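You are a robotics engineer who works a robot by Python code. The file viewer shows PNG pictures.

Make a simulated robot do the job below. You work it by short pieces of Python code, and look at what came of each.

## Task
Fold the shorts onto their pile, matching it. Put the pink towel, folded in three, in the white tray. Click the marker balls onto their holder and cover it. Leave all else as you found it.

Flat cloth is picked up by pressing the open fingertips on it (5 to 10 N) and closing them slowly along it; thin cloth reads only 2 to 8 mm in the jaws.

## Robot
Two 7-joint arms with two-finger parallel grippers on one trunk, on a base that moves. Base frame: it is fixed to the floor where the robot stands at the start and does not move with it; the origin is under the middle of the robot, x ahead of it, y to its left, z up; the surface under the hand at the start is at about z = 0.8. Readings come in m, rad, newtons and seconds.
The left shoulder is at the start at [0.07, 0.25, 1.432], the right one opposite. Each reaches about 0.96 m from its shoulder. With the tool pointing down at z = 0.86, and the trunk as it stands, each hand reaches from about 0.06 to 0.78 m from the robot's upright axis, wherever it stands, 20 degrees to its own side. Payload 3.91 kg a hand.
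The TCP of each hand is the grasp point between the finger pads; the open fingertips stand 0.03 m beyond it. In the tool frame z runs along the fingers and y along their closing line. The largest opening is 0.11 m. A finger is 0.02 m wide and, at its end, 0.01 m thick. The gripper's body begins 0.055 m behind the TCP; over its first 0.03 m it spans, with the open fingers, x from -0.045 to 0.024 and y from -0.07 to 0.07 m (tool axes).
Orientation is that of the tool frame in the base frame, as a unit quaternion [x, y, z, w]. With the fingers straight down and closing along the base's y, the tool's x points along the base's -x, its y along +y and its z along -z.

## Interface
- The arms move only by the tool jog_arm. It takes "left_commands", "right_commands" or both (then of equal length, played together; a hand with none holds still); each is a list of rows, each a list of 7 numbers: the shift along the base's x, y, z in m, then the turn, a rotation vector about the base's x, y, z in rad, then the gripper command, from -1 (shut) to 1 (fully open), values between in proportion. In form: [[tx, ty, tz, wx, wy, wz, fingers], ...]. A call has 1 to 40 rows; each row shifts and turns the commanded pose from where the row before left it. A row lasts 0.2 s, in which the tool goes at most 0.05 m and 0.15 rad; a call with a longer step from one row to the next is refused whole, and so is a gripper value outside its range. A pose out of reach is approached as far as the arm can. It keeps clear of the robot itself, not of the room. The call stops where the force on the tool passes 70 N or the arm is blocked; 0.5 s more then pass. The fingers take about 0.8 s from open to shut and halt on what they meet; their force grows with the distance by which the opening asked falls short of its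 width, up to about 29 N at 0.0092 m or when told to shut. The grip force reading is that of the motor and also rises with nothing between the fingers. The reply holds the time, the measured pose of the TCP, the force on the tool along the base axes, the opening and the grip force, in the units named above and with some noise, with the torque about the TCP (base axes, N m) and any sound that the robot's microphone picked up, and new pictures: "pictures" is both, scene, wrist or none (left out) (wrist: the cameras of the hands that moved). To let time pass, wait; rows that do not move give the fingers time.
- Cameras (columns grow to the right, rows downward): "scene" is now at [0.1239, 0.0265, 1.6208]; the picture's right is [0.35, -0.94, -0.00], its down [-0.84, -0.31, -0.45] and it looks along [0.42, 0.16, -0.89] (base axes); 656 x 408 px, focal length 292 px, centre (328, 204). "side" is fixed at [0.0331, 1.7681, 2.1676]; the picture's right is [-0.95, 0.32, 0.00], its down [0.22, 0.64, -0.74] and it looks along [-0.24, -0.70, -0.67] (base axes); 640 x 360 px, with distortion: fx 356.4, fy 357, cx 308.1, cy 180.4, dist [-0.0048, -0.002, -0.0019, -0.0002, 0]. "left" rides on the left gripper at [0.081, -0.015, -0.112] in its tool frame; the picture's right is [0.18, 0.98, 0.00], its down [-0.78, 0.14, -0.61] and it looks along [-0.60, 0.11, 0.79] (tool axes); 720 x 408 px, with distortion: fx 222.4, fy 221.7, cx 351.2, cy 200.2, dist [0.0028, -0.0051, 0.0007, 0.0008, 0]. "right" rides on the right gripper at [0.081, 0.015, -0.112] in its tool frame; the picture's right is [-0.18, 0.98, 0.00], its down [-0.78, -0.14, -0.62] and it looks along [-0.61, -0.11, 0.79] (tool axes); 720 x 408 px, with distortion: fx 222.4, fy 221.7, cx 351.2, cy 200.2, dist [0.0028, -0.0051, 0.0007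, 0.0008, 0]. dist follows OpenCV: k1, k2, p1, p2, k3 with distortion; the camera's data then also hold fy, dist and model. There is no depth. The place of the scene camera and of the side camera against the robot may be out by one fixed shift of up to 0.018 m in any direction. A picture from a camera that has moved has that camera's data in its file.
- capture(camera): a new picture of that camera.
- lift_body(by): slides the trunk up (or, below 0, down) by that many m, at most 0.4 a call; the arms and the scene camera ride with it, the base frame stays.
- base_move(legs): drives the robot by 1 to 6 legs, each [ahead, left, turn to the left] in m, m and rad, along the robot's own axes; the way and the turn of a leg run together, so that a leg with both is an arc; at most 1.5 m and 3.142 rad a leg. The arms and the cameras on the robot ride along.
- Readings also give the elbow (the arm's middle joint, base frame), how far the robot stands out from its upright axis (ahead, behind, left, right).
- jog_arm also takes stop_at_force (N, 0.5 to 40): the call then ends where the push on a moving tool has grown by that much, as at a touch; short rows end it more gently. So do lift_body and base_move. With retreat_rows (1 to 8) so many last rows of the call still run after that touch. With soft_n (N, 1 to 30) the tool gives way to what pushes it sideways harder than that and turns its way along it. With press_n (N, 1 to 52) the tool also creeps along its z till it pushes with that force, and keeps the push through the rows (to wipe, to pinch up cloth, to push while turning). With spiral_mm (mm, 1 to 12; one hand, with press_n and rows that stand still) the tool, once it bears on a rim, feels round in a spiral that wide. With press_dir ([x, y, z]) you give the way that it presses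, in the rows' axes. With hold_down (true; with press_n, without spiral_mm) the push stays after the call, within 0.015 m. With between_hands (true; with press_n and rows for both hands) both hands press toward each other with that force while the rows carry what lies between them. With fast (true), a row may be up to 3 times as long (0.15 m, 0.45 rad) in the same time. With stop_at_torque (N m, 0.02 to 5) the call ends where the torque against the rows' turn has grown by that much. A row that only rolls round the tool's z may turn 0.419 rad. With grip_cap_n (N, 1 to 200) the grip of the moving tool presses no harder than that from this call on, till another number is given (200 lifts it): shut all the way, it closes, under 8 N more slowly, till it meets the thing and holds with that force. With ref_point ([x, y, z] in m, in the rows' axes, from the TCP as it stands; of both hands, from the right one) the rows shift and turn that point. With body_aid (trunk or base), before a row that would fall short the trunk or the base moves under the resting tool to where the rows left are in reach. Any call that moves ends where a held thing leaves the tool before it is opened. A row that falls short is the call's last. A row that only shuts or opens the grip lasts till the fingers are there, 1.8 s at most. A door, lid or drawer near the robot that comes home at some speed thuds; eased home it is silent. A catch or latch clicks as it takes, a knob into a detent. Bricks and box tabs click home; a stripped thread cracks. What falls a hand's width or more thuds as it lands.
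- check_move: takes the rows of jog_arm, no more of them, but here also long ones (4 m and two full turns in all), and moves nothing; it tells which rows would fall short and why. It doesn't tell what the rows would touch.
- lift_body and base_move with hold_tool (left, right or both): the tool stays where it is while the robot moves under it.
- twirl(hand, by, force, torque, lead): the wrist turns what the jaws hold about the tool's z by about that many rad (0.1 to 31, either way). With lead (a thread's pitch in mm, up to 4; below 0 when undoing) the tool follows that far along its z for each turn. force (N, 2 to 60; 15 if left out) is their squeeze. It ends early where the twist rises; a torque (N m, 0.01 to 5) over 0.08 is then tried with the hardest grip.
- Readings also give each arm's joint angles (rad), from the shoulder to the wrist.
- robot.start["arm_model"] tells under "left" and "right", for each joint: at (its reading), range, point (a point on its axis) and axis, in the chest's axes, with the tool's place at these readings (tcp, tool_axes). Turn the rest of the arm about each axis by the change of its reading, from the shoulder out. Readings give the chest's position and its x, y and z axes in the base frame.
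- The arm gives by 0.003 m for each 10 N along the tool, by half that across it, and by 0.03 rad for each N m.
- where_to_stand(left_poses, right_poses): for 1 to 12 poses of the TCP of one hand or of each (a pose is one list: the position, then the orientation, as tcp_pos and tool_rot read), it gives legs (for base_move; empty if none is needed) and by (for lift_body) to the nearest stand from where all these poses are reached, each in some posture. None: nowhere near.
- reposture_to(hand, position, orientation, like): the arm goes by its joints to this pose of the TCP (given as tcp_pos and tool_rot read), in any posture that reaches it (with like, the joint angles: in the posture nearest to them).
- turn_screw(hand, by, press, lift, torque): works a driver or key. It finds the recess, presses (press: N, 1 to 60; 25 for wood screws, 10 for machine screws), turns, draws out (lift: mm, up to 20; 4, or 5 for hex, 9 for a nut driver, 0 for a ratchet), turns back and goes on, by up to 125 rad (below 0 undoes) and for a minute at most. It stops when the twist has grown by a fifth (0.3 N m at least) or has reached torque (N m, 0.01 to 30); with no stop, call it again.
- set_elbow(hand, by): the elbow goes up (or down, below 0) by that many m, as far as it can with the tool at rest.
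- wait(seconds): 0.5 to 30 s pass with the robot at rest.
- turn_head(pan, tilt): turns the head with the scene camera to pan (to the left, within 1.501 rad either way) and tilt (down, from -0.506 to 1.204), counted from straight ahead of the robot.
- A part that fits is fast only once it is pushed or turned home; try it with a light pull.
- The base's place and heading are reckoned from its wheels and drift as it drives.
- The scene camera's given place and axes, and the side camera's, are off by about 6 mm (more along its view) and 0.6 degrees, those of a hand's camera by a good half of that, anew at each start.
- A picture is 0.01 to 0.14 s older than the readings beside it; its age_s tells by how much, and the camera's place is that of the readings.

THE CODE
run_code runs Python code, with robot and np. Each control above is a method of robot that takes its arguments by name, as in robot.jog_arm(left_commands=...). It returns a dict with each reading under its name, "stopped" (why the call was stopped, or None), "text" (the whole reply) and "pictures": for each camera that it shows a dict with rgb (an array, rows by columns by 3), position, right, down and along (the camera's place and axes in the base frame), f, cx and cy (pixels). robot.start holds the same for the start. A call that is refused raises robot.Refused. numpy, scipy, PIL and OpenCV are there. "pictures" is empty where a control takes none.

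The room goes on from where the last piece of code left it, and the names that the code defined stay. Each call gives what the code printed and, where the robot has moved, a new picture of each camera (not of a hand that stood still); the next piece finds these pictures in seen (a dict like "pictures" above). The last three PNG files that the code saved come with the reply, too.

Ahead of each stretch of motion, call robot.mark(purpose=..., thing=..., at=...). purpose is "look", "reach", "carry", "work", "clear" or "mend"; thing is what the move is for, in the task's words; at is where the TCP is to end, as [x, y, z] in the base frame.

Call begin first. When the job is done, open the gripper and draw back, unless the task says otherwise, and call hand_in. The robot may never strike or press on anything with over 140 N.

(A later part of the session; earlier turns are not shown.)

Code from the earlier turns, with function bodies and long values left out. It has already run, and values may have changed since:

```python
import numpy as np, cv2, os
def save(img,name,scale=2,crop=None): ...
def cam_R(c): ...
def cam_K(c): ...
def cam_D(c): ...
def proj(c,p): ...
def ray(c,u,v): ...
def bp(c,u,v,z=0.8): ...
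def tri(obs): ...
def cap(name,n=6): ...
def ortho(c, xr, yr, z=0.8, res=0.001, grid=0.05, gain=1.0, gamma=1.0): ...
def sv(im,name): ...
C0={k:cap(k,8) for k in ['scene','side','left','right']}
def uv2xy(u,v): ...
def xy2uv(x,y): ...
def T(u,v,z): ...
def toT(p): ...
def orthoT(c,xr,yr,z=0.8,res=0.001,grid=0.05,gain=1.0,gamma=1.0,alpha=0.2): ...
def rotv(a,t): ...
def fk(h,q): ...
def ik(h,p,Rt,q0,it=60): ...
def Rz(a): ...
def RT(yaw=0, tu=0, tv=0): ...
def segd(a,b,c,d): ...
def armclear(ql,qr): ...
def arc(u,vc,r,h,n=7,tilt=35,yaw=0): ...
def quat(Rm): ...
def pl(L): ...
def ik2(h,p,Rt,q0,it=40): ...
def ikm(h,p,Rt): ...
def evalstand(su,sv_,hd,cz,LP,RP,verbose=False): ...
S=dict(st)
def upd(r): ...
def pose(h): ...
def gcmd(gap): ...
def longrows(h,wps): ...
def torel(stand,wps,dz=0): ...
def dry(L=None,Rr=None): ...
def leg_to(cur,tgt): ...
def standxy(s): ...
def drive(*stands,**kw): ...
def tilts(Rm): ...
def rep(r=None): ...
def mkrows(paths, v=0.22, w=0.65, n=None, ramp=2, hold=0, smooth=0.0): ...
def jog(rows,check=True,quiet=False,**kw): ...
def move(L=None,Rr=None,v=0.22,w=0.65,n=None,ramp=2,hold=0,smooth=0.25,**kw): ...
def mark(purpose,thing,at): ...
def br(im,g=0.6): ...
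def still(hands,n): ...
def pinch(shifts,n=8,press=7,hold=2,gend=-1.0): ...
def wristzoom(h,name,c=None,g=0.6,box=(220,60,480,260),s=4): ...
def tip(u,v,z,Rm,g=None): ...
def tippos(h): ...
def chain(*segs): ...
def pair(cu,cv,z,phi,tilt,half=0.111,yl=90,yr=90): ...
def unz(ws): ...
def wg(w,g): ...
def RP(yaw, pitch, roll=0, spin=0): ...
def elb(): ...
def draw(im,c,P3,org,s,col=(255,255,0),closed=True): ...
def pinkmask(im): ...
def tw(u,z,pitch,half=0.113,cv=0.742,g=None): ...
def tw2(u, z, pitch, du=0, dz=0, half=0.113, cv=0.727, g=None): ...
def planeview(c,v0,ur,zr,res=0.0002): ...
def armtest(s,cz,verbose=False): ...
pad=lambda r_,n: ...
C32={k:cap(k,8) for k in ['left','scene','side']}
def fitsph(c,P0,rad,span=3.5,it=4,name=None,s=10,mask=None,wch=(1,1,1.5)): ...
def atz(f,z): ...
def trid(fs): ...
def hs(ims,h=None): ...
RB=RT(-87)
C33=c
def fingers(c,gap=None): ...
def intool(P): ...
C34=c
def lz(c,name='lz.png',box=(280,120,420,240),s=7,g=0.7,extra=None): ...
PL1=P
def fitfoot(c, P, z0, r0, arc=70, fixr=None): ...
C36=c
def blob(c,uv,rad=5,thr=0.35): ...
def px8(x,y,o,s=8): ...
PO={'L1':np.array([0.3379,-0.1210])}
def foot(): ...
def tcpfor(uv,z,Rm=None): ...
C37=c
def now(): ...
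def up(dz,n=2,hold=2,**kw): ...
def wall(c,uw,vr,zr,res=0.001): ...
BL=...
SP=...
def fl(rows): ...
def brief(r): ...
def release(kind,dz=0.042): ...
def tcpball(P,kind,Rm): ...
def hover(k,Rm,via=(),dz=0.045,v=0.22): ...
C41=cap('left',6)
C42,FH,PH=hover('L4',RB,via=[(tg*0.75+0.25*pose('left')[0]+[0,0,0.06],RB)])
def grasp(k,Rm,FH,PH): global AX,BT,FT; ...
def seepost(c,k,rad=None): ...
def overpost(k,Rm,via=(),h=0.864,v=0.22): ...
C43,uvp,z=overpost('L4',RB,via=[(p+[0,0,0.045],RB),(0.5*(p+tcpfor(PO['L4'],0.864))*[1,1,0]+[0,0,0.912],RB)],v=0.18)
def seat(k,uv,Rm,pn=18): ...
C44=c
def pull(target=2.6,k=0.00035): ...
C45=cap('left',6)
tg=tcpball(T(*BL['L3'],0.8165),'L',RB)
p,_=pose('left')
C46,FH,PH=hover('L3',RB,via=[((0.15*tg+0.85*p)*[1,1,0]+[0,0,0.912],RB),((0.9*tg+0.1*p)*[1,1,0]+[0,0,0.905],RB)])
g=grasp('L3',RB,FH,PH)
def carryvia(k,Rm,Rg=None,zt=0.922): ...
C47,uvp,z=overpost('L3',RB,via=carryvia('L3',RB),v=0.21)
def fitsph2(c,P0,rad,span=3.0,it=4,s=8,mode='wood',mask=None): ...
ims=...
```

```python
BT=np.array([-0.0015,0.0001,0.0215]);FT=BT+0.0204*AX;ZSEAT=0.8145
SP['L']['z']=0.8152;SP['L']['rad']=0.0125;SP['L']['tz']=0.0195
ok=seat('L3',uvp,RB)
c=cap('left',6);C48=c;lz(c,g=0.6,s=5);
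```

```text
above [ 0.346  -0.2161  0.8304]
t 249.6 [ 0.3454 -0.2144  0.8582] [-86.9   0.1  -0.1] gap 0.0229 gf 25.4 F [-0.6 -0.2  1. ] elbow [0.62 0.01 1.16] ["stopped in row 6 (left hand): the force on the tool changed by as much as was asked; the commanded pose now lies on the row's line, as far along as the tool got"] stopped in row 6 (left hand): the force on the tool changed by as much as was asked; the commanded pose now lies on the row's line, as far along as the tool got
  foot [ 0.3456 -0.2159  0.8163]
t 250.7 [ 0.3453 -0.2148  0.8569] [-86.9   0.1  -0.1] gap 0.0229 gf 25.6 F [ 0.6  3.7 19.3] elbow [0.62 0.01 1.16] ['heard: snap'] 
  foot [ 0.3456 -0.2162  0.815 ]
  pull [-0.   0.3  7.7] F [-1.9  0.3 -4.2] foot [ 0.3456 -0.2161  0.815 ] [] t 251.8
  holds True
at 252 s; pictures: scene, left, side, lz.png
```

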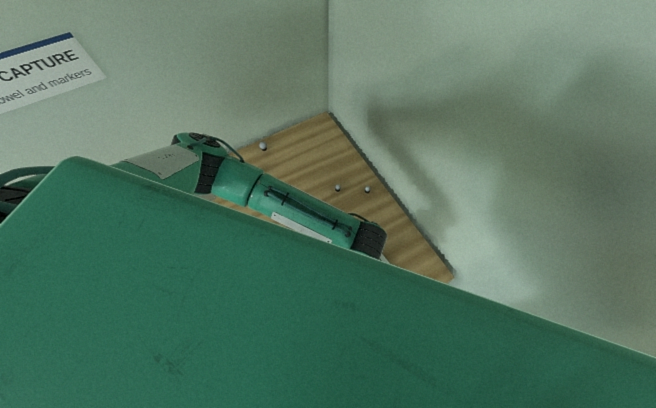

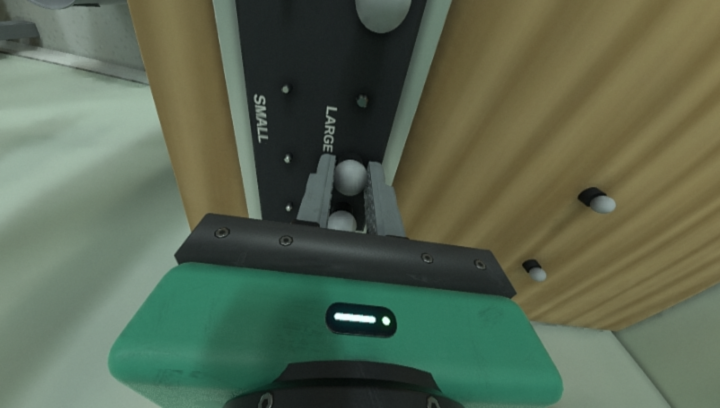

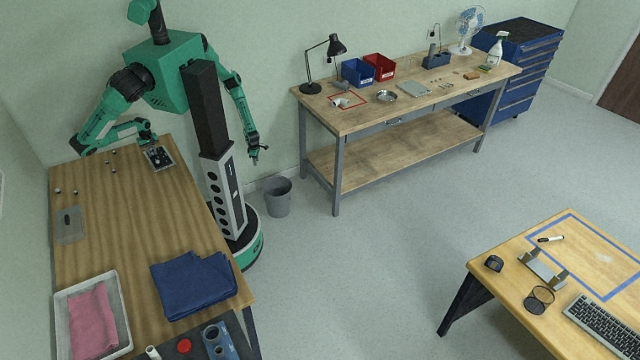

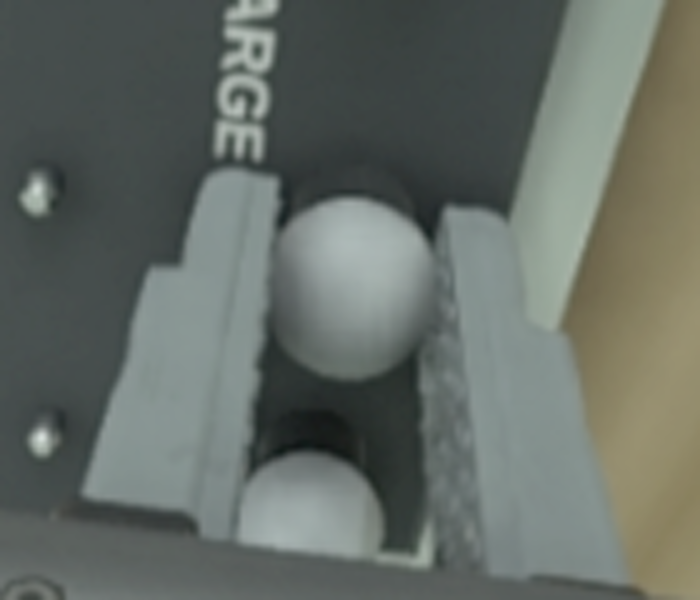

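```python
PO['L3']=foot()[:2]
def hover(k,Rm,via=(),dz=0.045,v=0.22,w=0.65):
    kind=k[0];s=SP[kind];tg=tcpball(T(*BL[k],s['z']),kind,Rm);mark('reach',s['name'],tg)
    r=move(L=list(via)+[(tg+[0,0,dz],Rm,gcmd(s['hov']))],v=v,w=w,hold=1,quiet=True);brief(r)
    c=cap('left',6);f=fitsph2(c,T(*BL[k],s['z']),s['rad'],span=5,it=5,s=8)
    P=atz(f,s['z']);print(k,toT(P).round(4),'dia',round(2*np.linalg.norm(P-f['pos'])*np.sin(f['a']),4),'mad',round(f['mad'],2),'tool',intool(P).round(4))
    return c,f,P
def grasp(k,Rm,FH,PH):
    global BT,FT,AX
    kind=k[0];s=SP[kind];tg=tcpball(PH,kind,Rm)
    r=move(L=[(tg+[0,0,0.022],Rm,gcmd(s['hov'])),(tg+[0,0,0.003],Rm,gcmd(s['pre']+0.002))],v=0.08,hold=1,quiet=True);brief(r)
    c=cap('left',6);f=fitsph2(c,PH,s['rad'],s=8);P,e=trid([FH,f])
    print('  tri',toT(P).round(4),e,'dia',round(2*np.linalg.norm(P-f['pos'])*np.sin(f['a']),4),'tool',intool(P).round(4),'mad',round(f['mad'],2))
    zz=np.clip(0.5*(P[2]+s['z']),s['z']-0.002,s['z']+0.002);P=atz(f,zz)
    p,Rn=pose('left');d=tcpball(P,kind,Rn)-p-Rn[:,1]*0.0002
    assert np.linalg.norm(d)<0.008,d
    r=jog({'left':fl([[*(d/2),0,0,0,gcmd(s['pre']-0.001)],[*(d/2),0,0,0,gcmd(s['pre']-0.004)],[0,0,0,0,0,0,gcmd(s['pre']-0.007)],[0,0,0,0,0,0,-1]])},grip_cap_n=26,quiet=True);brief(r)
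    c2=cap('left',6);f2=fitsph(c2,P,s['rad'],span=2.5,s=8);P2=atz(f2,P[2]);p,Rn=pose('left')
    BT=intool(P);BT[1]=0.0001;AX=Rn.T@[0,0,-1];FT=BT+s['h']*AX
    print('  held',intool(P2).round(4),'BT',BT.round(4),'FT',FT.round(4),'uv',f2['uv'].round(2))
    return c,f,c2,f2
BL['L2']=(0.868,-0.175)
RG=RT(0,0,-12);RG_P=Rz(np.radians(-87))@RG
tg=tcpball(T(*BL['L2'],0.8152),'L',RG);p,_=pose('left')
via=[((0.12*tg+0.88*p)*[1,1,0]+[0,0,0.915],RT(-80)),((0.82*tg+0.18*p)*[1,1,0]+[0,0,0.91],RG)]
print(dry(L=[(p+[0,0,0.04],RB)]+via+[(tg+[0,0,0.045],RG),(tg,RG),(tg+[0,0,0.05],RG),(tcpfor(PO['L2'],0.87,RG_P),RG_P),(tcpfor(PO['L2'],0.815,RG_P),RG_P)]))
release('L');C49=cap('left',6)
C50,FH,PH=hover('L2',RG,via=via,w=0.7)
sv(hs([lz(C49,None,g=0.6),lz(C50,None,box=(280,100,420,220)),FH['im']],450),'a.png')
```

```text
every row is in reach
t 254.2 [ 0.3453 -0.214   0.9   ] [-87.1  -0.1  -0.2] gap 0.0359 gf 0.1 F [-0.2 -0.4 -0.3] elbow [0.63 0.01 1.17] [] 
t 258.5 [ 0.8638 -0.1755  0.8795] [  0.    0.  -12.3] gap 0.0439 gf 0.0 F [0.  0.  0.3] elbow [0.7  0.13 1.24] [] 
L2 [ 0.8731 -0.176   0.8152] dia 0.0253 mad 0.03 tool [ 0.0047 -0.0005  0.0648]
at 258 s; pictures: scene, left, side, a.png
```

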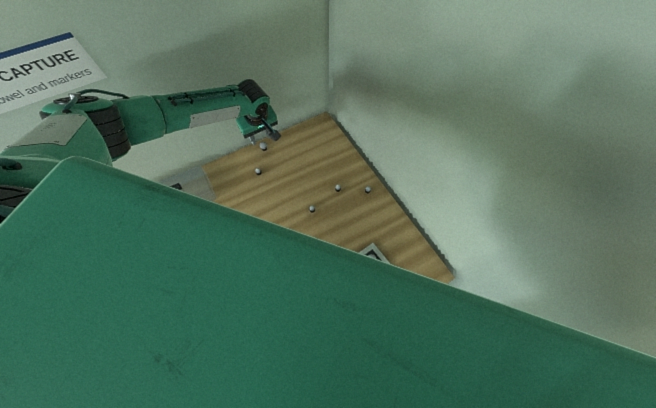

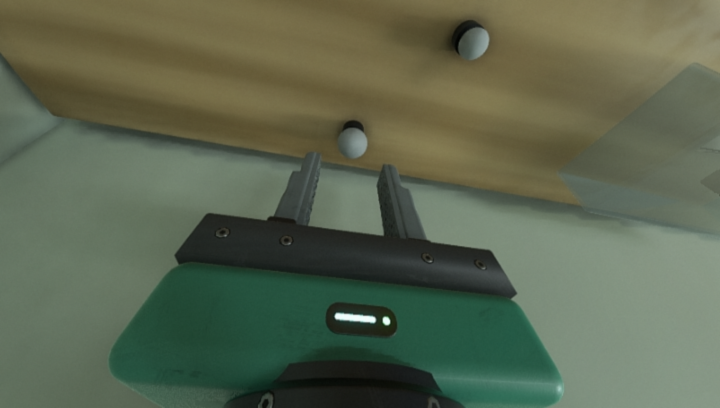

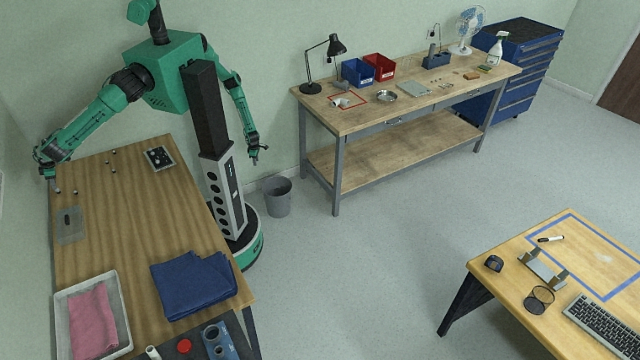

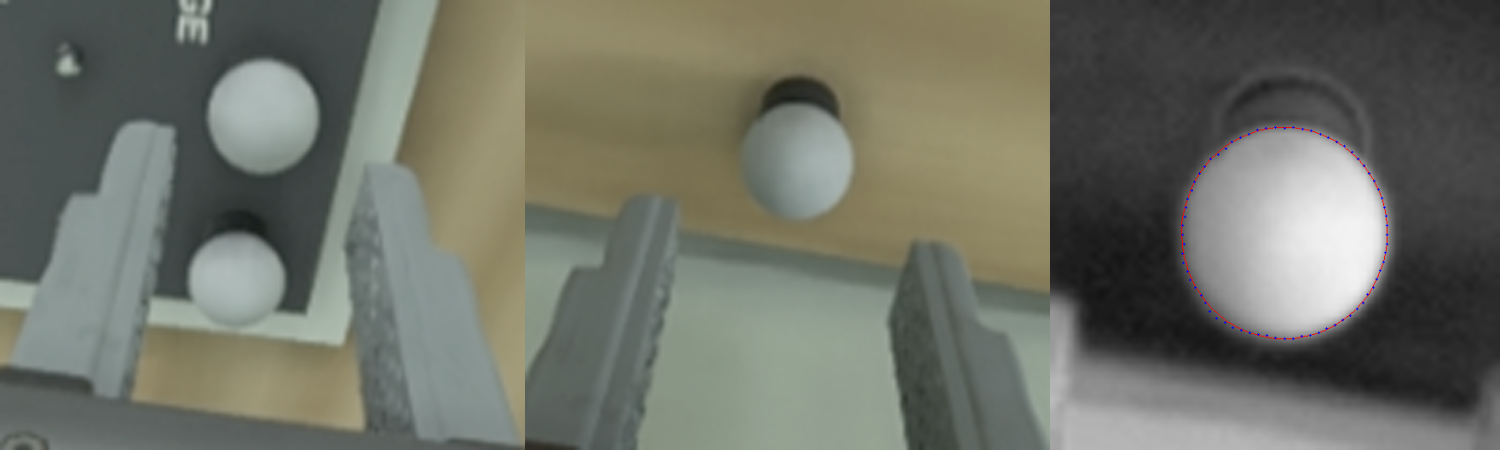

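```python
g=grasp('L2',RG,FH,PH)
assert 0.02<S['left_finger_gap']<0.026
RG_P=Rz(np.radians(-87))@RG
C51,uvp,z=overpost('L2',RG_P,via=carryvia('L2',RG_P,RG),v=0.21)
print(pose('left')[1]@AX)
sv(hs([g[1]['im'],g[3]['im'],z],450),'a.png')
```

```text
t 259.8 [ 0.8688 -0.176   0.8367] [  0.    0.1 -12. ] gap 0.0348 gf 0.1 F [ 0.1 -0.2  0.2] elbow [0.69 0.11 1.22] [] 
  tri [ 0.8738 -0.1759  0.8142] [np.float64(0.0), np.float64(0.0)] dia 0.025 tool [-0.0002 -0.      0.023 ] mad 0.15
t 261.1 [ 0.8693 -0.1763  0.8335] [ -0.1   0.3 -11.8] gap 0.0229 gf 25.9 F [ 0.1 -0.3  0.1] elbow [0.69 0.11 1.22] [] 
  held [-0.0008 -0.0005  0.0194] BT [-0.0001  0.0001  0.0192] FT [ 0.0041 -0.      0.0392] uv [350.27 176.81]
t 266.1 [ 0.3412 -0.1635  0.9032] [-86.7 -11.9  -0.4] gap 0.0229 gf 25.0 F [ 0.2 -0.1  0. ] elbow [0.64 0.08 1.16] [] 
  post L2 [ 0.3421 -0.1699] off [ 0.3 -1.4] foot [ 0.3412 -0.1676  0.864 ] ball uv [350.13 176.91]
[-0.00978382 -0.00442635 -0.99994234]
at 266 s; pictures: scene, left, side, a.png
```

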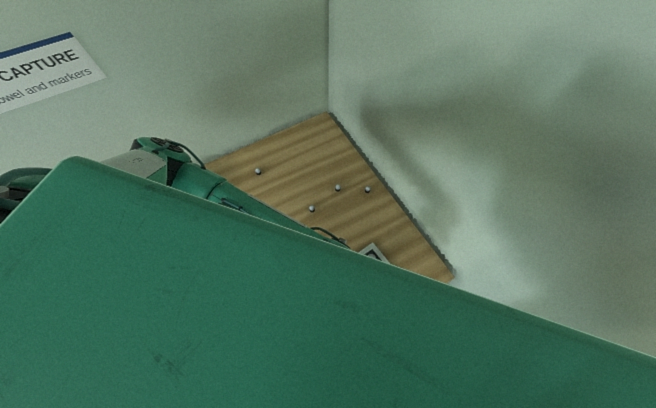

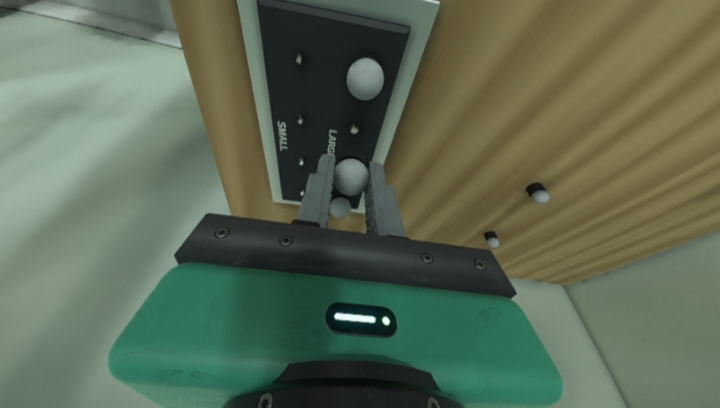

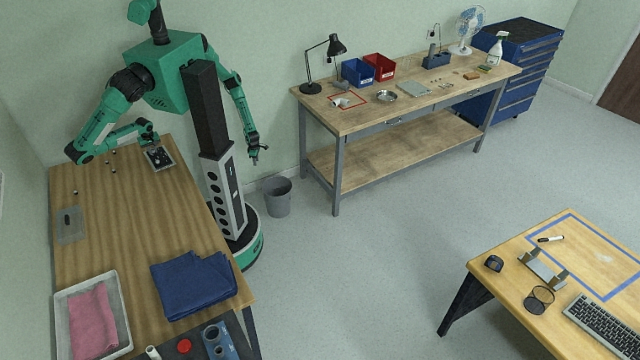

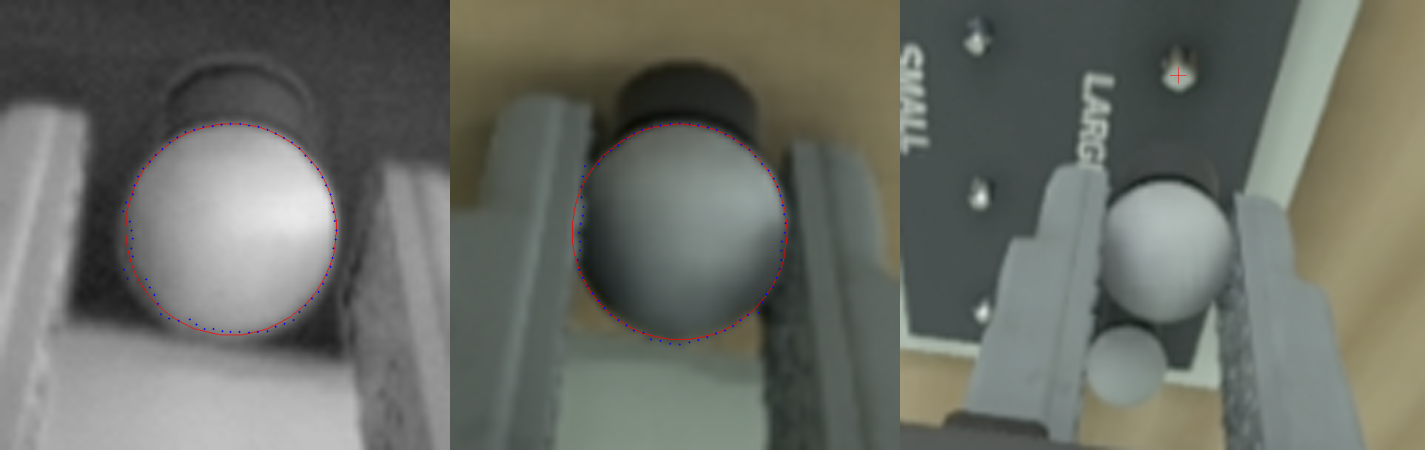

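```python
f=fitsph(C51,T(0.3379,-0.121,0.835),0.0125);P=atz(f,0.8352);print('L1 ball here',toT(P).round(4),2*np.linalg.norm(P-f['pos'])*np.sin(f['a']))
f=fitsph(C41,T(0.3379,-0.121,0.835),0.0125);P2=atz(f,0.8352);print('L1 ball before',toT(P2).round(4),2*np.linalg.norm(P2-f['pos'])*np.sin(f['a']))
tgt=0.5*(uvp+PO['L2']+toT(P-P2)[:2]);print(tgt)
ok=seat('L2',tgt,RG_P)
c=cap('left',6);C52=c;lz(c,g=0.6,s=5);
```

```text
L1 ball here [ 0.3384 -0.1216  0.8352] 0.02525198941630854
L1 ball before [ 0.3381 -0.1207  0.8352] 0.025196491248275398
[ 0.34212636 -0.16963489]
  above [ 0.3419 -0.1692  0.8308]
t 269.1 [ 0.342  -0.1656  0.855 ] [-87.2 -12.1  -0.6] gap 0.0229 gf 26.0 F [ 0.2 -0.5  2.2] elbow [0.63 0.08 1.14] ["stopped in row 6 (left hand): the force on the tool changed by as much as was asked; the commanded pose now lies on the row's line, as far along as the tool got"] stopped in row 6 (left hand): the force on the tool changed by as much as was asked; the commanded pose now lies on the row's line, as far along as the tool got
  foot [ 0.3422 -0.1698  0.8158]
t 270.4 [ 0.3415 -0.1659  0.8538] [-87.3 -12.2  -0.7] gap 0.0229 gf 25.8 F [ 0.7  1.3 17.5] elbow [0.63 0.08 1.14] ['heard: snap'] 
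  foot [ 0.3418 -0.1702  0.8146]
  pull [0.  0.1 7.1] F [-2.2 -0.1 -1.3] foot [ 0.3418 -0.1702  0.8146] [] t 271.4
  pull [-0.2 -0.   0.5] F [-2.1 -0.  -4.4] foot [ 0.342  -0.1701  0.8146] [] t 272.1
  holds True
at 272 s; pictures: scene, left, side, lz.png
```

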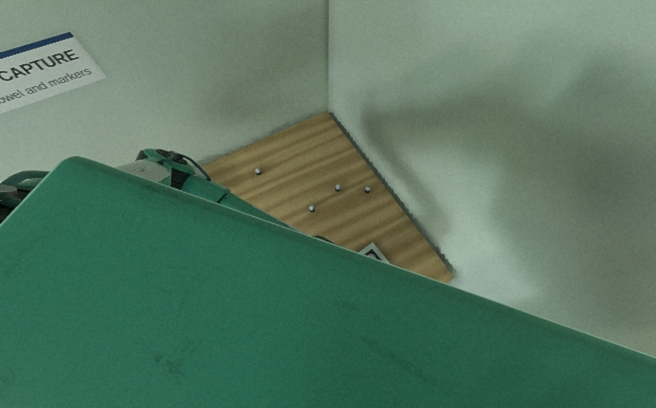

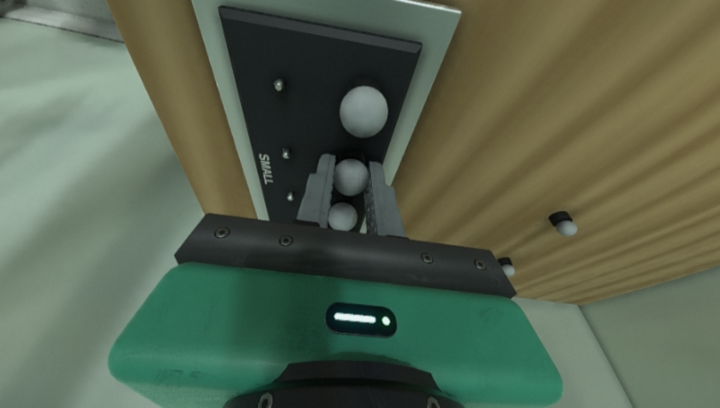

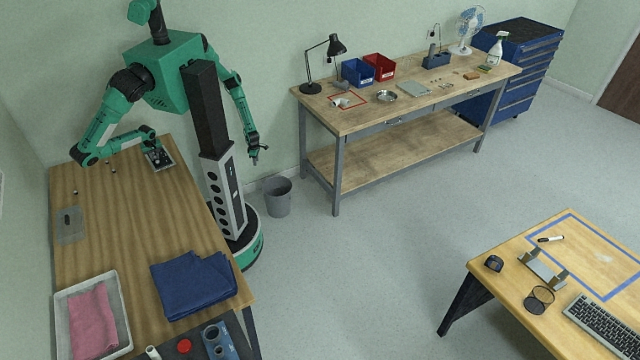

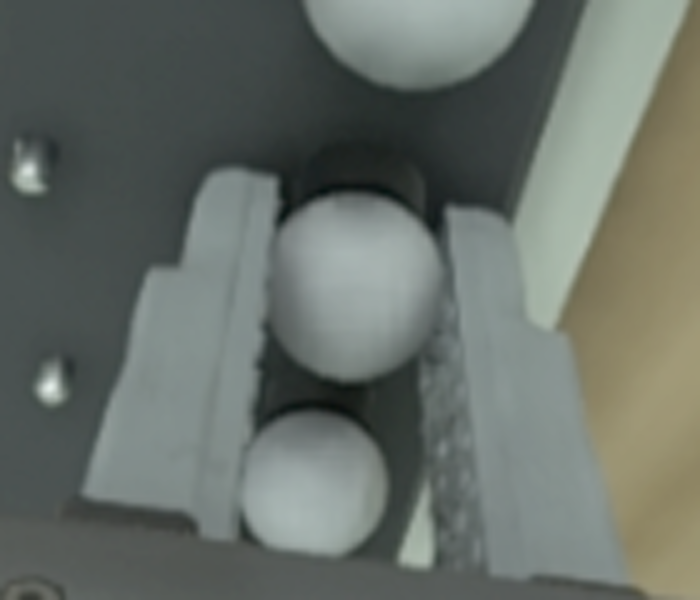

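```python
PO['L2']=foot()[:2]
ims=[];EST={}
for k,cs_ in {'S2':[C36,C42,C43,C44,C45,C47,C48],'S3':[C42,C43,C44,C46,C47,C48],'S4':[C46,C51],'S1':[C50,C32['left']]}.items():
    fs=[]
    for c_ in cs_:
        P0=T(*BL[k],0.812);q=proj(c_,P0)[0]
        if not(15<q[0]<700 and 15<q[1]<390): continue
        try: f=fitsph2(c_,P0,0.008,span=4,it=5,s=6)
        except Exception as e: print('fail',k);continue
        if f['mad']<0.25: fs.append((f,c_))
    P,e=trid([f for f,_ in fs]);EST[k]=(P,fs)
    print(k,toT(P).round(4),np.array(e),[float(round(2*np.linalg.norm(P-f['pos'])*np.sin(f['a']),4)) for f,_ in fs])
def model(c,P,rf,hf,hc,rs,s=10,half=32):
    q=proj(c,P-[0,0,0.005])[0];x0,y0=int(q[0])-half,int(q[1])-half
    pad_=cv2.copyMakeBorder(c['rgb'],60,60,60,60,cv2.BORDER_CONSTANT)
    z=cv2.resize(br(pad_[y0+60:y0+60+2*half,x0+60:x0+60+2*half],0.55),None,fx=s,fy=s,interpolation=cv2.INTER_CUBIC)
    a=np.linspace(0,2*np.pi,60)
    for zz in(-hc,-hc+hf): draw(z,c,P+np.c_[rf*np.cos(a),rf*np.sin(a),np.full(60,zz)],(x0,y0),s,(255,0,0))
    return z
ims=[model(c_,EST[k][0],0.008,0.011,0.018,0.008,s=7) for k,c_ in (('S2',C44),('S3',C42),('S3',C46),('S2',C48),('S1',C50),('S4',C46))]
sv(np.vstack([np.hstack(ims[:3]),np.hstack(ims[3:])]),'a.png')
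```

```text
S2 [ 0.5785 -0.2044  0.8115] [0.47 0.46 0.16 0.3  0.07 0.38 0.25] [0.0156, 0.0162, 0.0161, 0.0157, 0.0159, 0.0158, 0.0156]
S3 [ 0.6017 -0.3119  0.8102] [0.81 0.23 0.36 0.4  0.37 0.46] [0.0161, 0.0161, 0.0159, 0.0162, 0.0158, 0.016]
S4 [ 0.5415 -0.3969  0.808 ] [4.24 4.24] [0.0166, 0.0056]
Traceback (most recent call last):
  File "code103", line 11, in <module>
    P,e=trid([f for f,_ in fs]);EST[k]=(P,fs)
        ~~~~^^^^^^^^^^^^^^^^^^^
  File "code74", line 36, in trid
    p=np.linalg.solve(A_,b)
numpy.linalg.LinAlgError: Singular matrix
at 272 s; pictures: none, as the robot has not moved
```

```python
def model(c,P,rf,hf,hc,rs,s=10,half=32):
    q=proj(c,P-[0,0,0.005])[0];x0,y0=int(q[0])-half,int(q[1])-half
    pad_=cv2.copyMakeBorder(c['rgb'],60,60,60,60,cv2.BORDER_CONSTANT)
    z=cv2.resize(br(pad_[y0+60:y0+60+2*half,x0+60:x0+60+2*half],0.55),None,fx=s,fy=s,interpolation=cv2.INTER_CUBIC)
    a=np.linspace(0,2*np.pi,60)
    for zz in(-hc,-hc+hf): draw(z,c,P+np.c_[rf*np.cos(a),rf*np.sin(a),np.full(60,zz)],(x0,y0),s,(255,0,0))
    return z
ims=[]
for k,c_ in (('S2',C44),('S3',C42),('S3',C46),('S2',C48),('S2',C52),('S4',C46)):
    P0=EST[k][0] if k!='S4' else T(0.547,-0.39,0.811)
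    f=fitsph2(c_,P0,0.008,span=4,it=5);P=atz(f,0.811);print(k,toT(P).round(4),fitfoot(c_,P,0.794,0.008,60))
    ims.append(model(c_,P,0.008,0.010,0.0165,0.008,s=7))
sv(np.vstack([np.hstack(ims[:3]),np.hstack(ims[3:])]),'a.png')
```

```text
S2 [ 0.5798 -0.2046  0.811 ] (array([7.947e-01, 8.500e-03, 4.000e-04]), np.float64(0.09))
S3 [ 0.6003 -0.3113  0.811 ] (array([ 7.951e-01,  8.400e-03, -1.000e-04]), np.float64(0.06))
S3 [ 0.6032 -0.3114  0.811 ] (array([ 0.7952,  0.0085, -0.    ]), np.float64(0.05))
S2 [ 0.5797 -0.2047  0.811 ] (array([7.95e-01, 8.60e-03, 4.00e-04]), np.float64(0.09))
S2 [ 0.5806 -0.2064  0.811 ] (array([7.948e-01, 8.700e-03, 2.000e-04]), np.float64(0.11))
S4 [ 0.5511 -0.3889  0.811 ] (array([0.7952, 0.0084, 0.    ]), np.float64(0.09))
at 272 s; pictures: a.png
```

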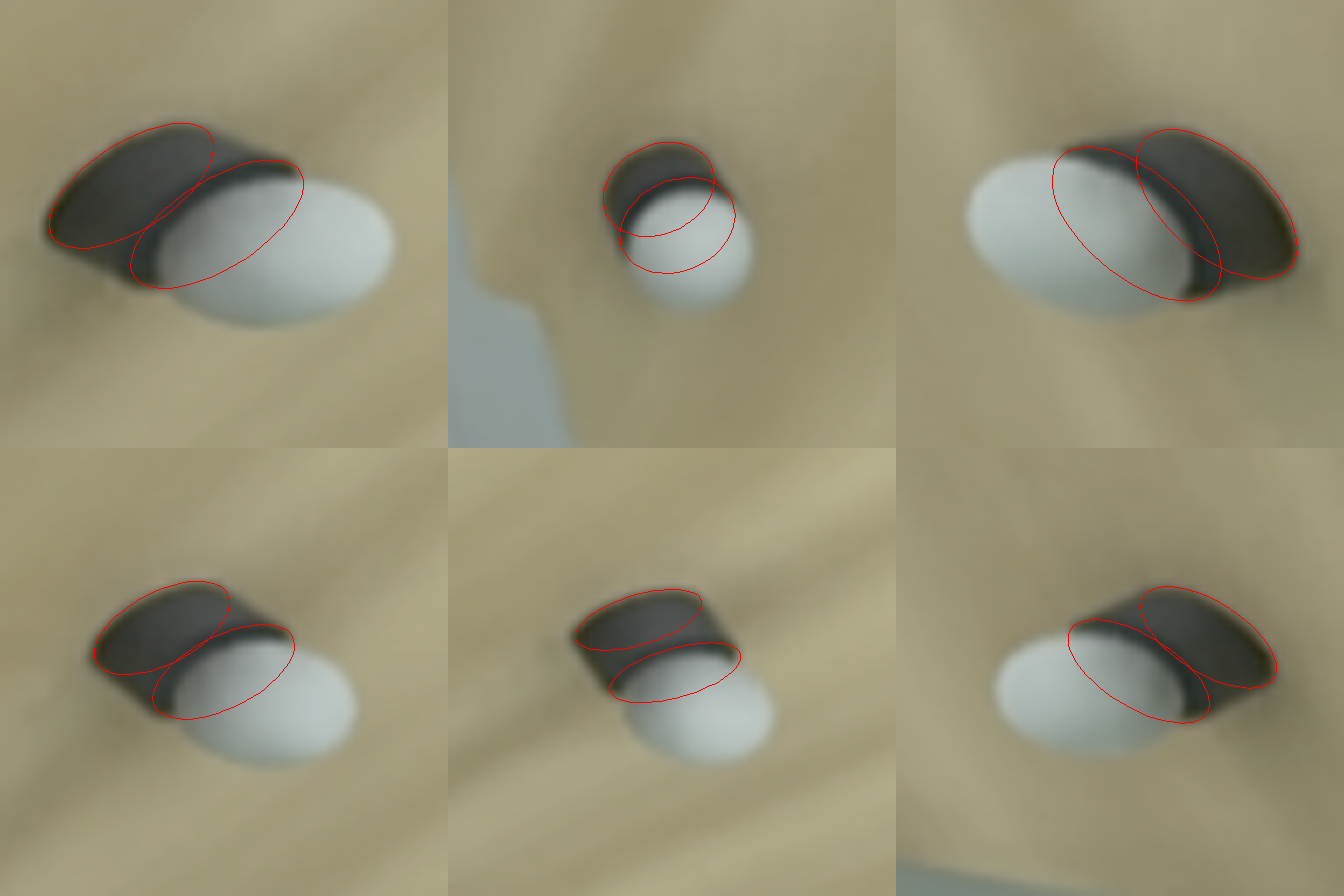

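```python
print(robot.start['left_finger_gap'],list(C0.keys()))
c0=C0['left'] if 'left' in C0 else robot.start['pictures']['left']
def crop(c,box,s=10,g=0.7): return cv2.resize(br(c['rgb'],g)[box[1]:box[3],box[0]:box[2]],None,fx=s,fy=s,interpolation=cv2.INTER_CUBIC)
save(br(c0['rgb'],0.7),'a.png',4,(230,110,480,230))
ims=[crop(c0,(410,150,460,200)),crop(C32['left'],(370,145,420,195)),crop(C34,(360,140,410,190))]
ims2=[crop(c0,(250,125,300,175)),crop(C32['left'],(285,135,335,185)),crop(C34,(295,135,345,185))]
sv(np.vstack([np.hstack(ims),np.hstack(ims2)]),'b.png')
```

```text
0.11 ['scene', 'side', 'left', 'right']
at 272 s; pictures: a.png, b.png
```

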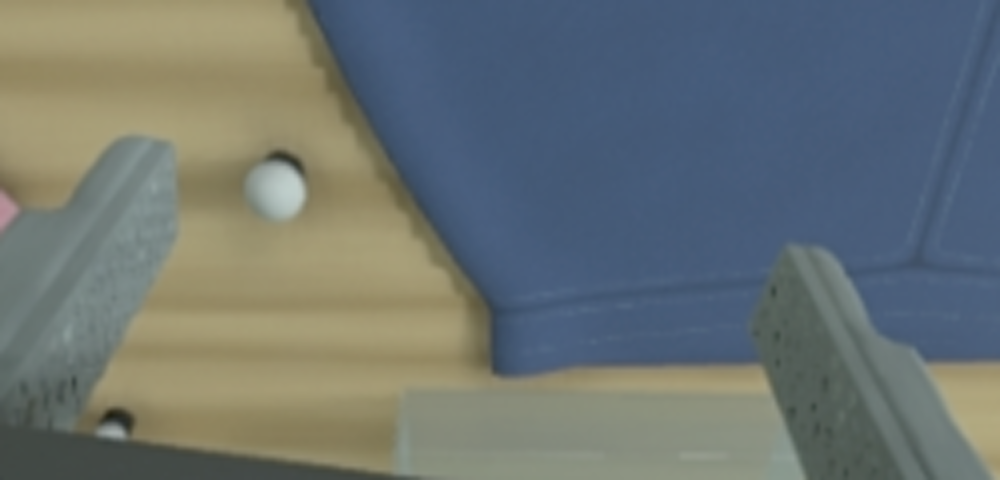

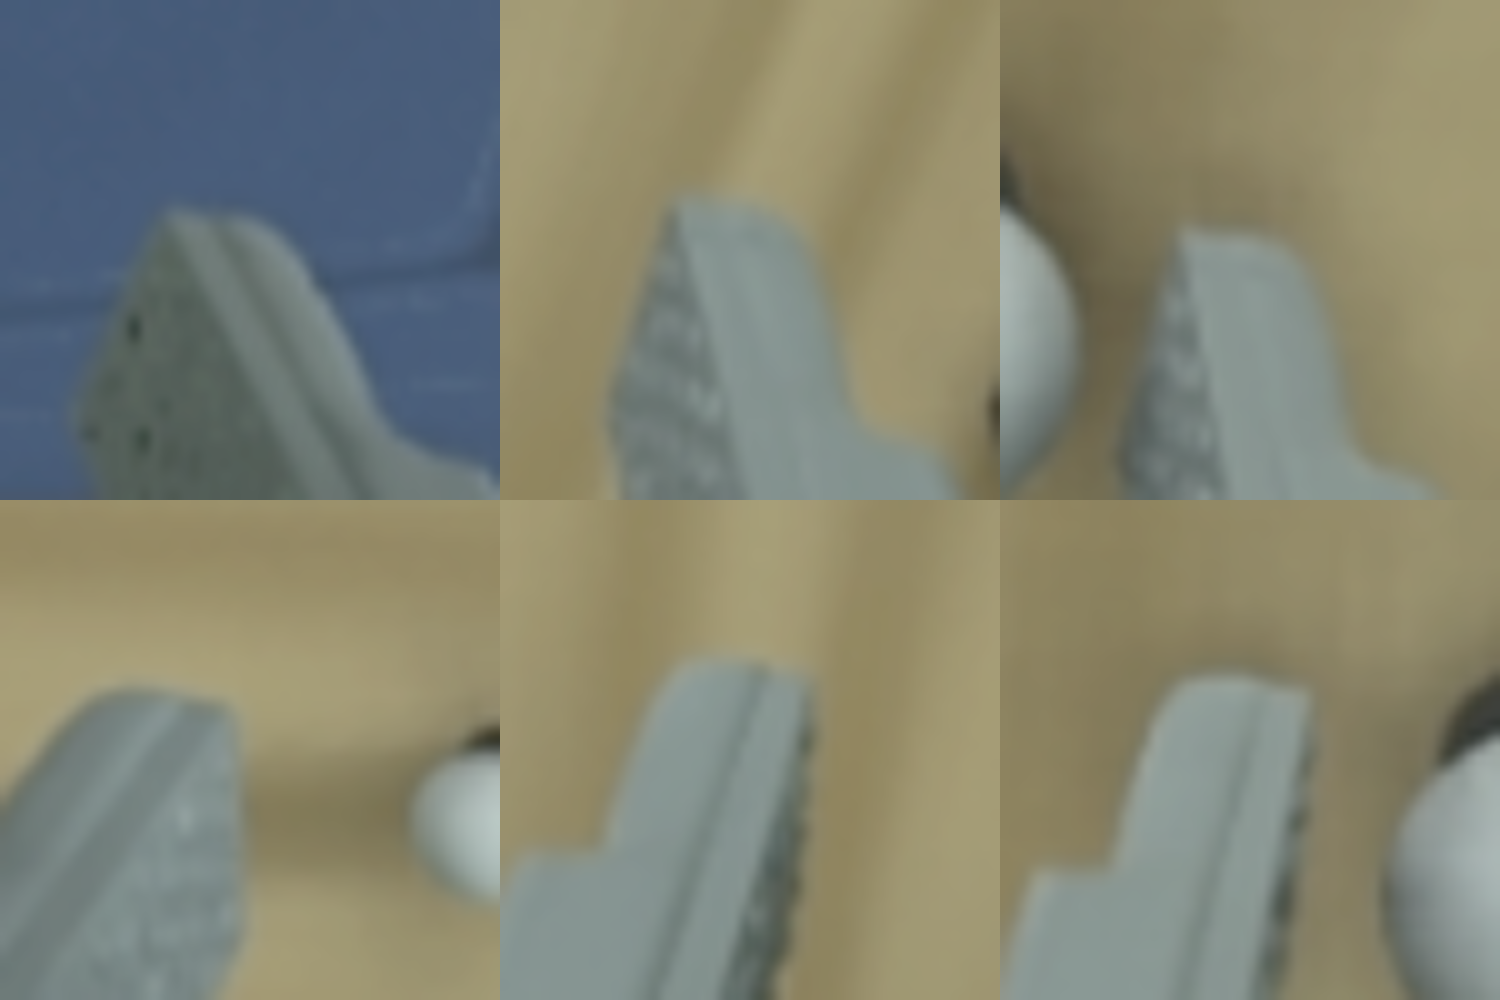

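```python
p,Rm=pose('left');cc=cap('left',1)
ct=dict(cc);ct['position']=Rm.T@(np.array(cc['position'])-p)
for k in('right','down','along'): ct[k]=Rm.T@np.array(cc[k])
print(ct['position'])
def q10(x,y,o): return ((x+.5)/10-.5+o[0],(y+.5)/10-.5+o[1])
for sgn,obs_ in ((1,[(0.11,q10(170,207,(410,150))),(0.0502,q10(175,197,(370,145))),(0.0361,q10(180,230,(360,140)))]),
                 (-1,[(0.11,q10(235,208,(250,125))),(0.0502,q10(313,180,(285,135))),(0.0361,q10(315,192,(295,135)))]),
                 (1,[(0.11,q10(72,410,(410,150))),(0.0502,q10(108,410,(370,145))),(0.0361,q10(115,450,(360,140)))])):
    o=[]
    for gp,q in obs_:
        c_=dict(ct);c_['position']=ct['position']-np.array([0,sgn*gp/2,0]);o.append((c_,*q))
    print(sgn,tri(o))
```

```text
[ 0.08084347 -0.01386778 -0.11227319]
1 (array([0.00880638, 0.00044893, 0.02975769]), [[-0.0, 0.2], [0.1, -0.2], [0.0, -0.0]])
-1 (array([ 0.00715095, -0.0006713 ,  0.03321835]), [[-0.0, -0.0], [0.2, -0.2], [-0.1, 0.2]])
1 (array([-0.01105386,  0.00071433,  0.03115525]), [[-0.0, 0.5], [-0.2, -0.1], [0.3, -0.4]])
at 272 s; pictures: none, as the robot has not moved
```

```python
SP['S'].update(rad=0.008,z=0.8108,h=0.016,tz=0.0215)
BL.update(S4=(0.549,-0.389),S3=(0.6012,-0.3116),S2=(0.5785,-0.2044))
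tg=tcpball(T(*BL['S4'],0.8108),'S',RG_P);p,_=pose('left')
release('L');C53=cap('left',6)
C54,FH,PH=hover('S4',RG_P,via=[((0.15*tg+0.85*p)*[1,1,0]+[0,0,0.91],RG_P),((0.85*tg+0.15*p)*[1,1,0]+[0,0,0.90],RG_P)])
sv(hs([lz(C53,None,g=0.6),lz(C54,None,box=(280,100,420,220)),FH['im']],450),'a.png')
```

```text
t 274.0 [ 0.3418 -0.1655  0.8968] [-87.2 -12.   -0.5] gap 0.0359 gf 0.2 F [ 0.2 -0.2  0. ] elbow [0.64 0.08 1.15] [] 
t 276.6 [ 0.5493 -0.3847  0.8767] [-87.2 -12.1  -0.6] gap 0.0359 gf 0.1 F [-0.  -0.1  0.3] elbow [ 0.66 -0.02  1.21] [] 
S4 [ 0.547  -0.3914  0.8108] dia 0.0161 mad 0.06 tool [ 0.0073 -0.0027  0.0658]
at 277 s; pictures: scene, left, side, a.png
```

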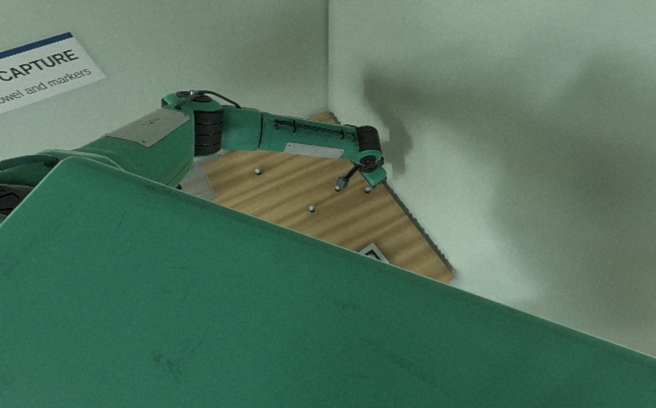

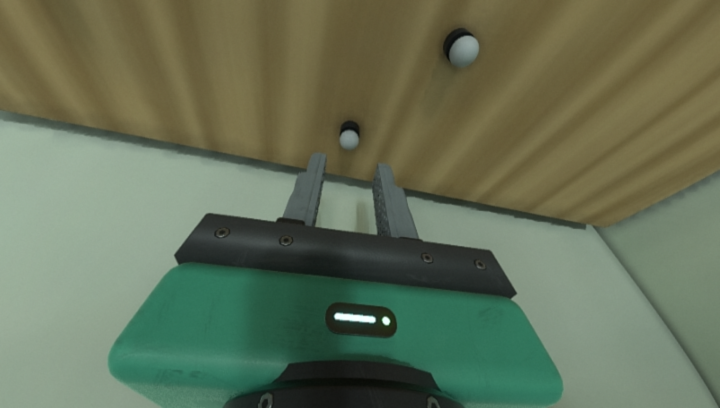

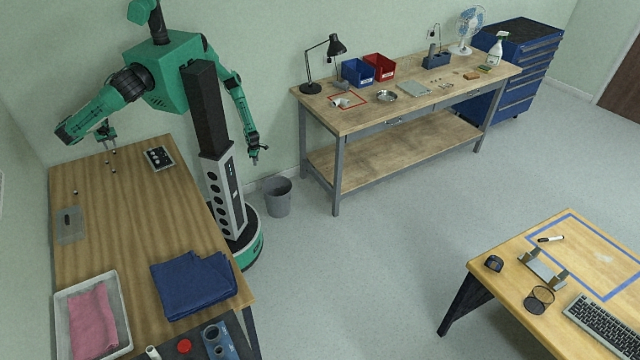

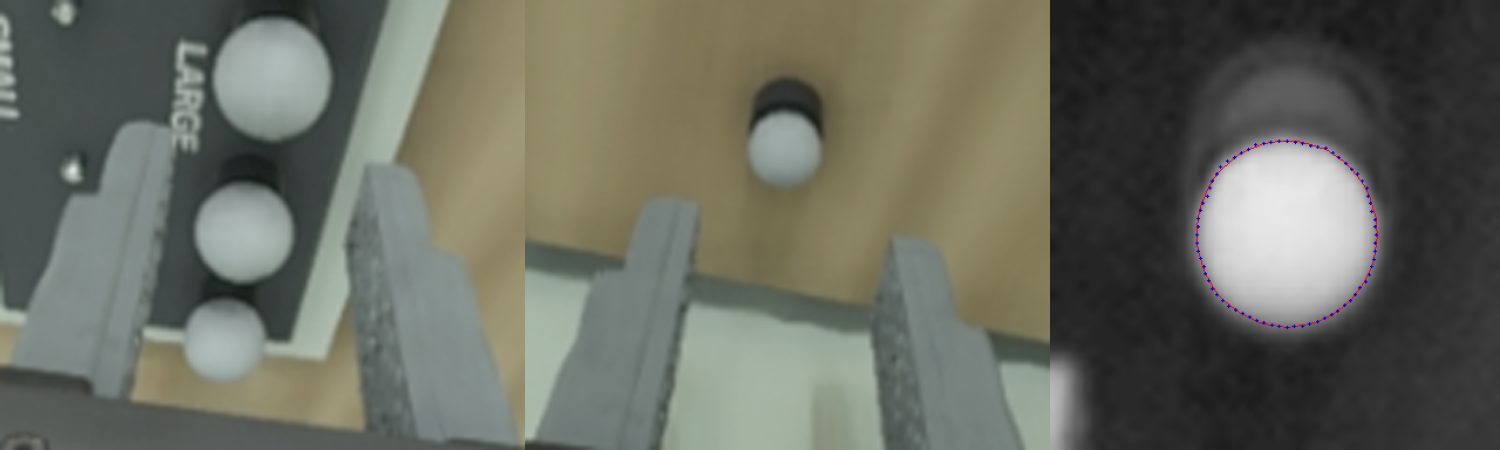

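```python
SP['S'].update(hov=0.036,rel=0.026)
for i in range(4): PO['S%d'%(i+1)]=np.array([0.3379,-0.1209])+i*np.array([0.00385,-0.0478])+np.array([-0.0473,-0.0038])
g=grasp('S4',RG_P,FH,PH)
assert 0.012<S['left_finger_gap']<0.019
C55,uvp,z=overpost('S4',RG_P,via=carryvia('S4',RG_P),v=0.2)
for k,zc in(('L4',(0.3494,-0.2645)),('L3',(0.3456,-0.2165))):
    f=fitsph(C55,T(*zc,0.835),0.0125);P=atz(f,0.8352);print(k,((toT(P)[:2]-zc)*1000).round(1),round(2*np.linalg.norm(P-f['pos'])*np.sin(f['a']),4))
sv(hs([g[1]['im'],g[3]['im'],z],450),'a.png')
```

```text
t 278.3 [ 0.5462 -0.3869  0.8352] [-86.9 -11.8  -0.8] gap 0.027 gf 0.1 F [-0.  -0.2  0.2] elbow [ 0.64 -0.03  1.19] [] 
  tri [ 0.5471 -0.3916  0.8105] [np.float64(0.04), np.float64(0.04)] dia 0.0158 tool [0.0004 0.0006 0.0252] mad 0.13
t 279.8 [ 0.5471 -0.3867  0.831 ] [-86.9 -12.   -0.4] gap 0.0164 gf 21.8 F [ 0.1 -0.   0.1] elbow [ 0.64 -0.03  1.19] [] 
  held [-0.0001  0.0002  0.0208] BT [-0.0004  0.0001  0.0209] FT [0.0029 0.0002 0.0366] uv [350.1  175.52]
t 282.9 [ 0.3018 -0.2641  0.9007] [-87.  -12.1  -0.8] gap 0.0164 gf 22.3 F [ 0.  -0.3  0.1] elbow [ 0.6  -0.01  1.15] [] 
  post S4 [ 0.3029 -0.2687] off [ 0.8 -0.6] foot [ 0.3023 -0.269   0.8643] ball uv [349.89 176.46]
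L4 [ 0.7 -0.6] 0.0252
L3 [ 1.  -0.9] 0.0252
at 283 s; pictures: scene, left, side, a.png
```

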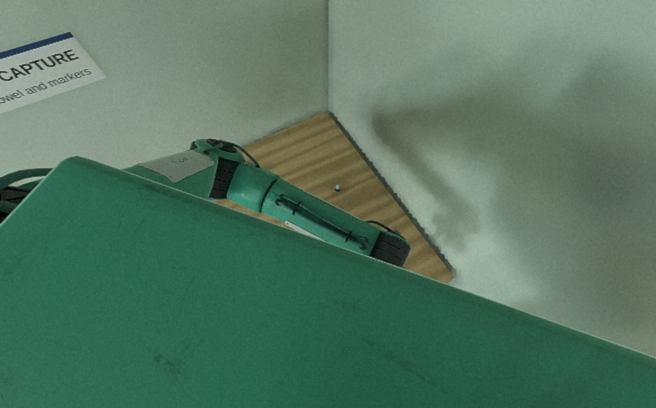

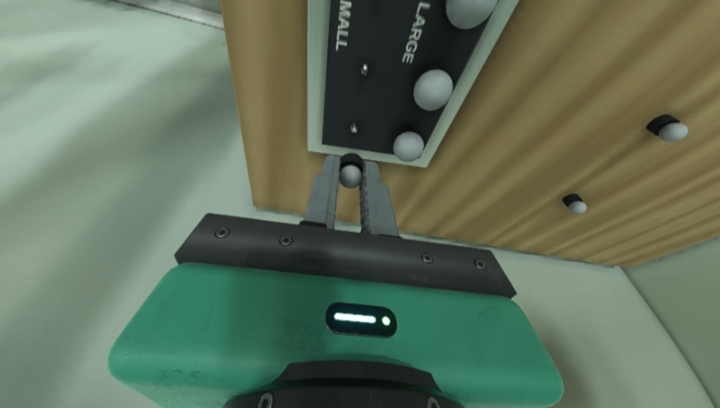

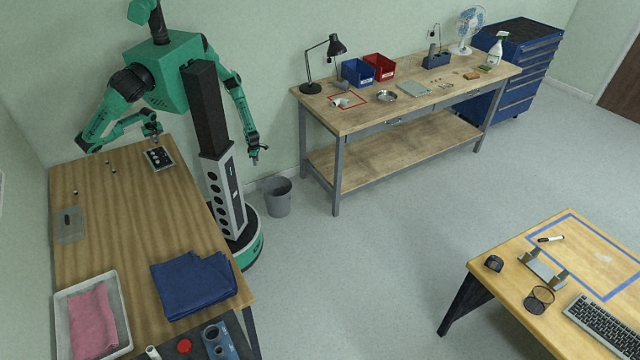

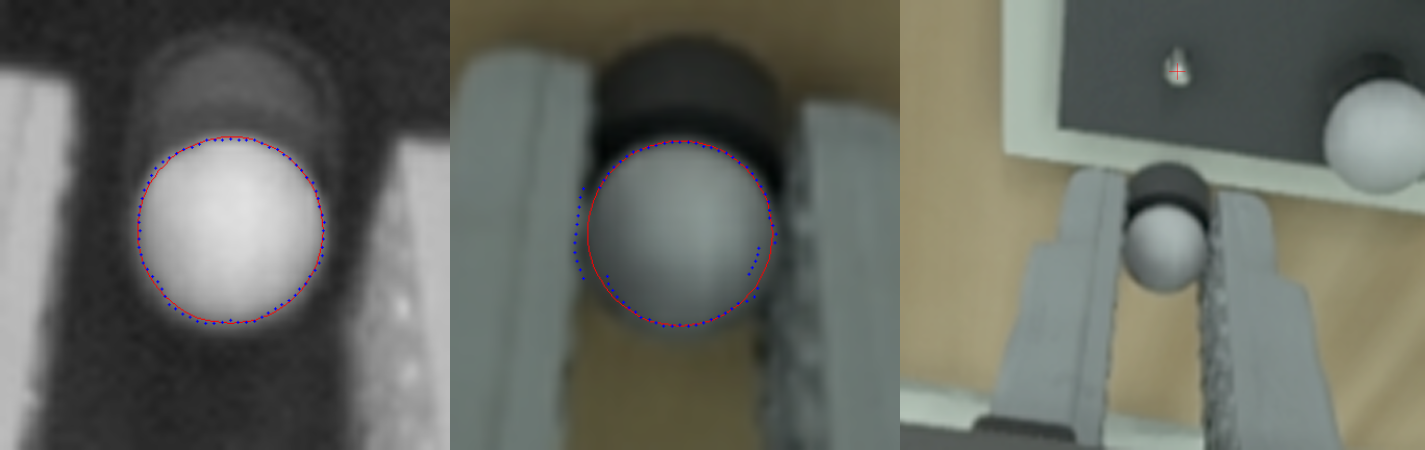

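```python
ok=seat('S4',uvp+[0,0.0001],RG_P,pn=16)
c=cap('left',6);C56=c;lz(c,g=0.6,s=5);
```

```text
above [ 0.3036 -0.2687  0.8311]
t 285.9 [ 0.3017 -0.2639  0.852 ] [-86.9 -12.1  -1. ] gap 0.0164 gf 21.6 F [ 1.  -0.5  0.2] elbow [ 0.59 -0.01  1.13] ["stopped in row 6 (left hand): the force on the tool changed by as much as was asked; the commanded pose now lies on the row's line, as far along as the tool got"] stopped in row 6 (left hand): the force on the tool changed by as much as was asked; the commanded pose now lies on the row's line, as far along as the tool got
  foot [ 0.3024 -0.2687  0.8156]
t 287.1 [ 0.3024 -0.264   0.8507] [-86.9 -12.   -0.6] gap 0.0164 gf 22.0 F [ 3.5  2.1 15.6] elbow [ 0.59 -0.01  1.13] ['heard: snap'] 
  foot [ 0.3028 -0.2688  0.8143]
  pull [0.2 0.2 6.4] F [ 1.1 -0.6 -3.6] foot [ 0.303  -0.2688  0.8143] [] t 288.2
  holds True
at 288 s; pictures: scene, left, side, lz.png
```

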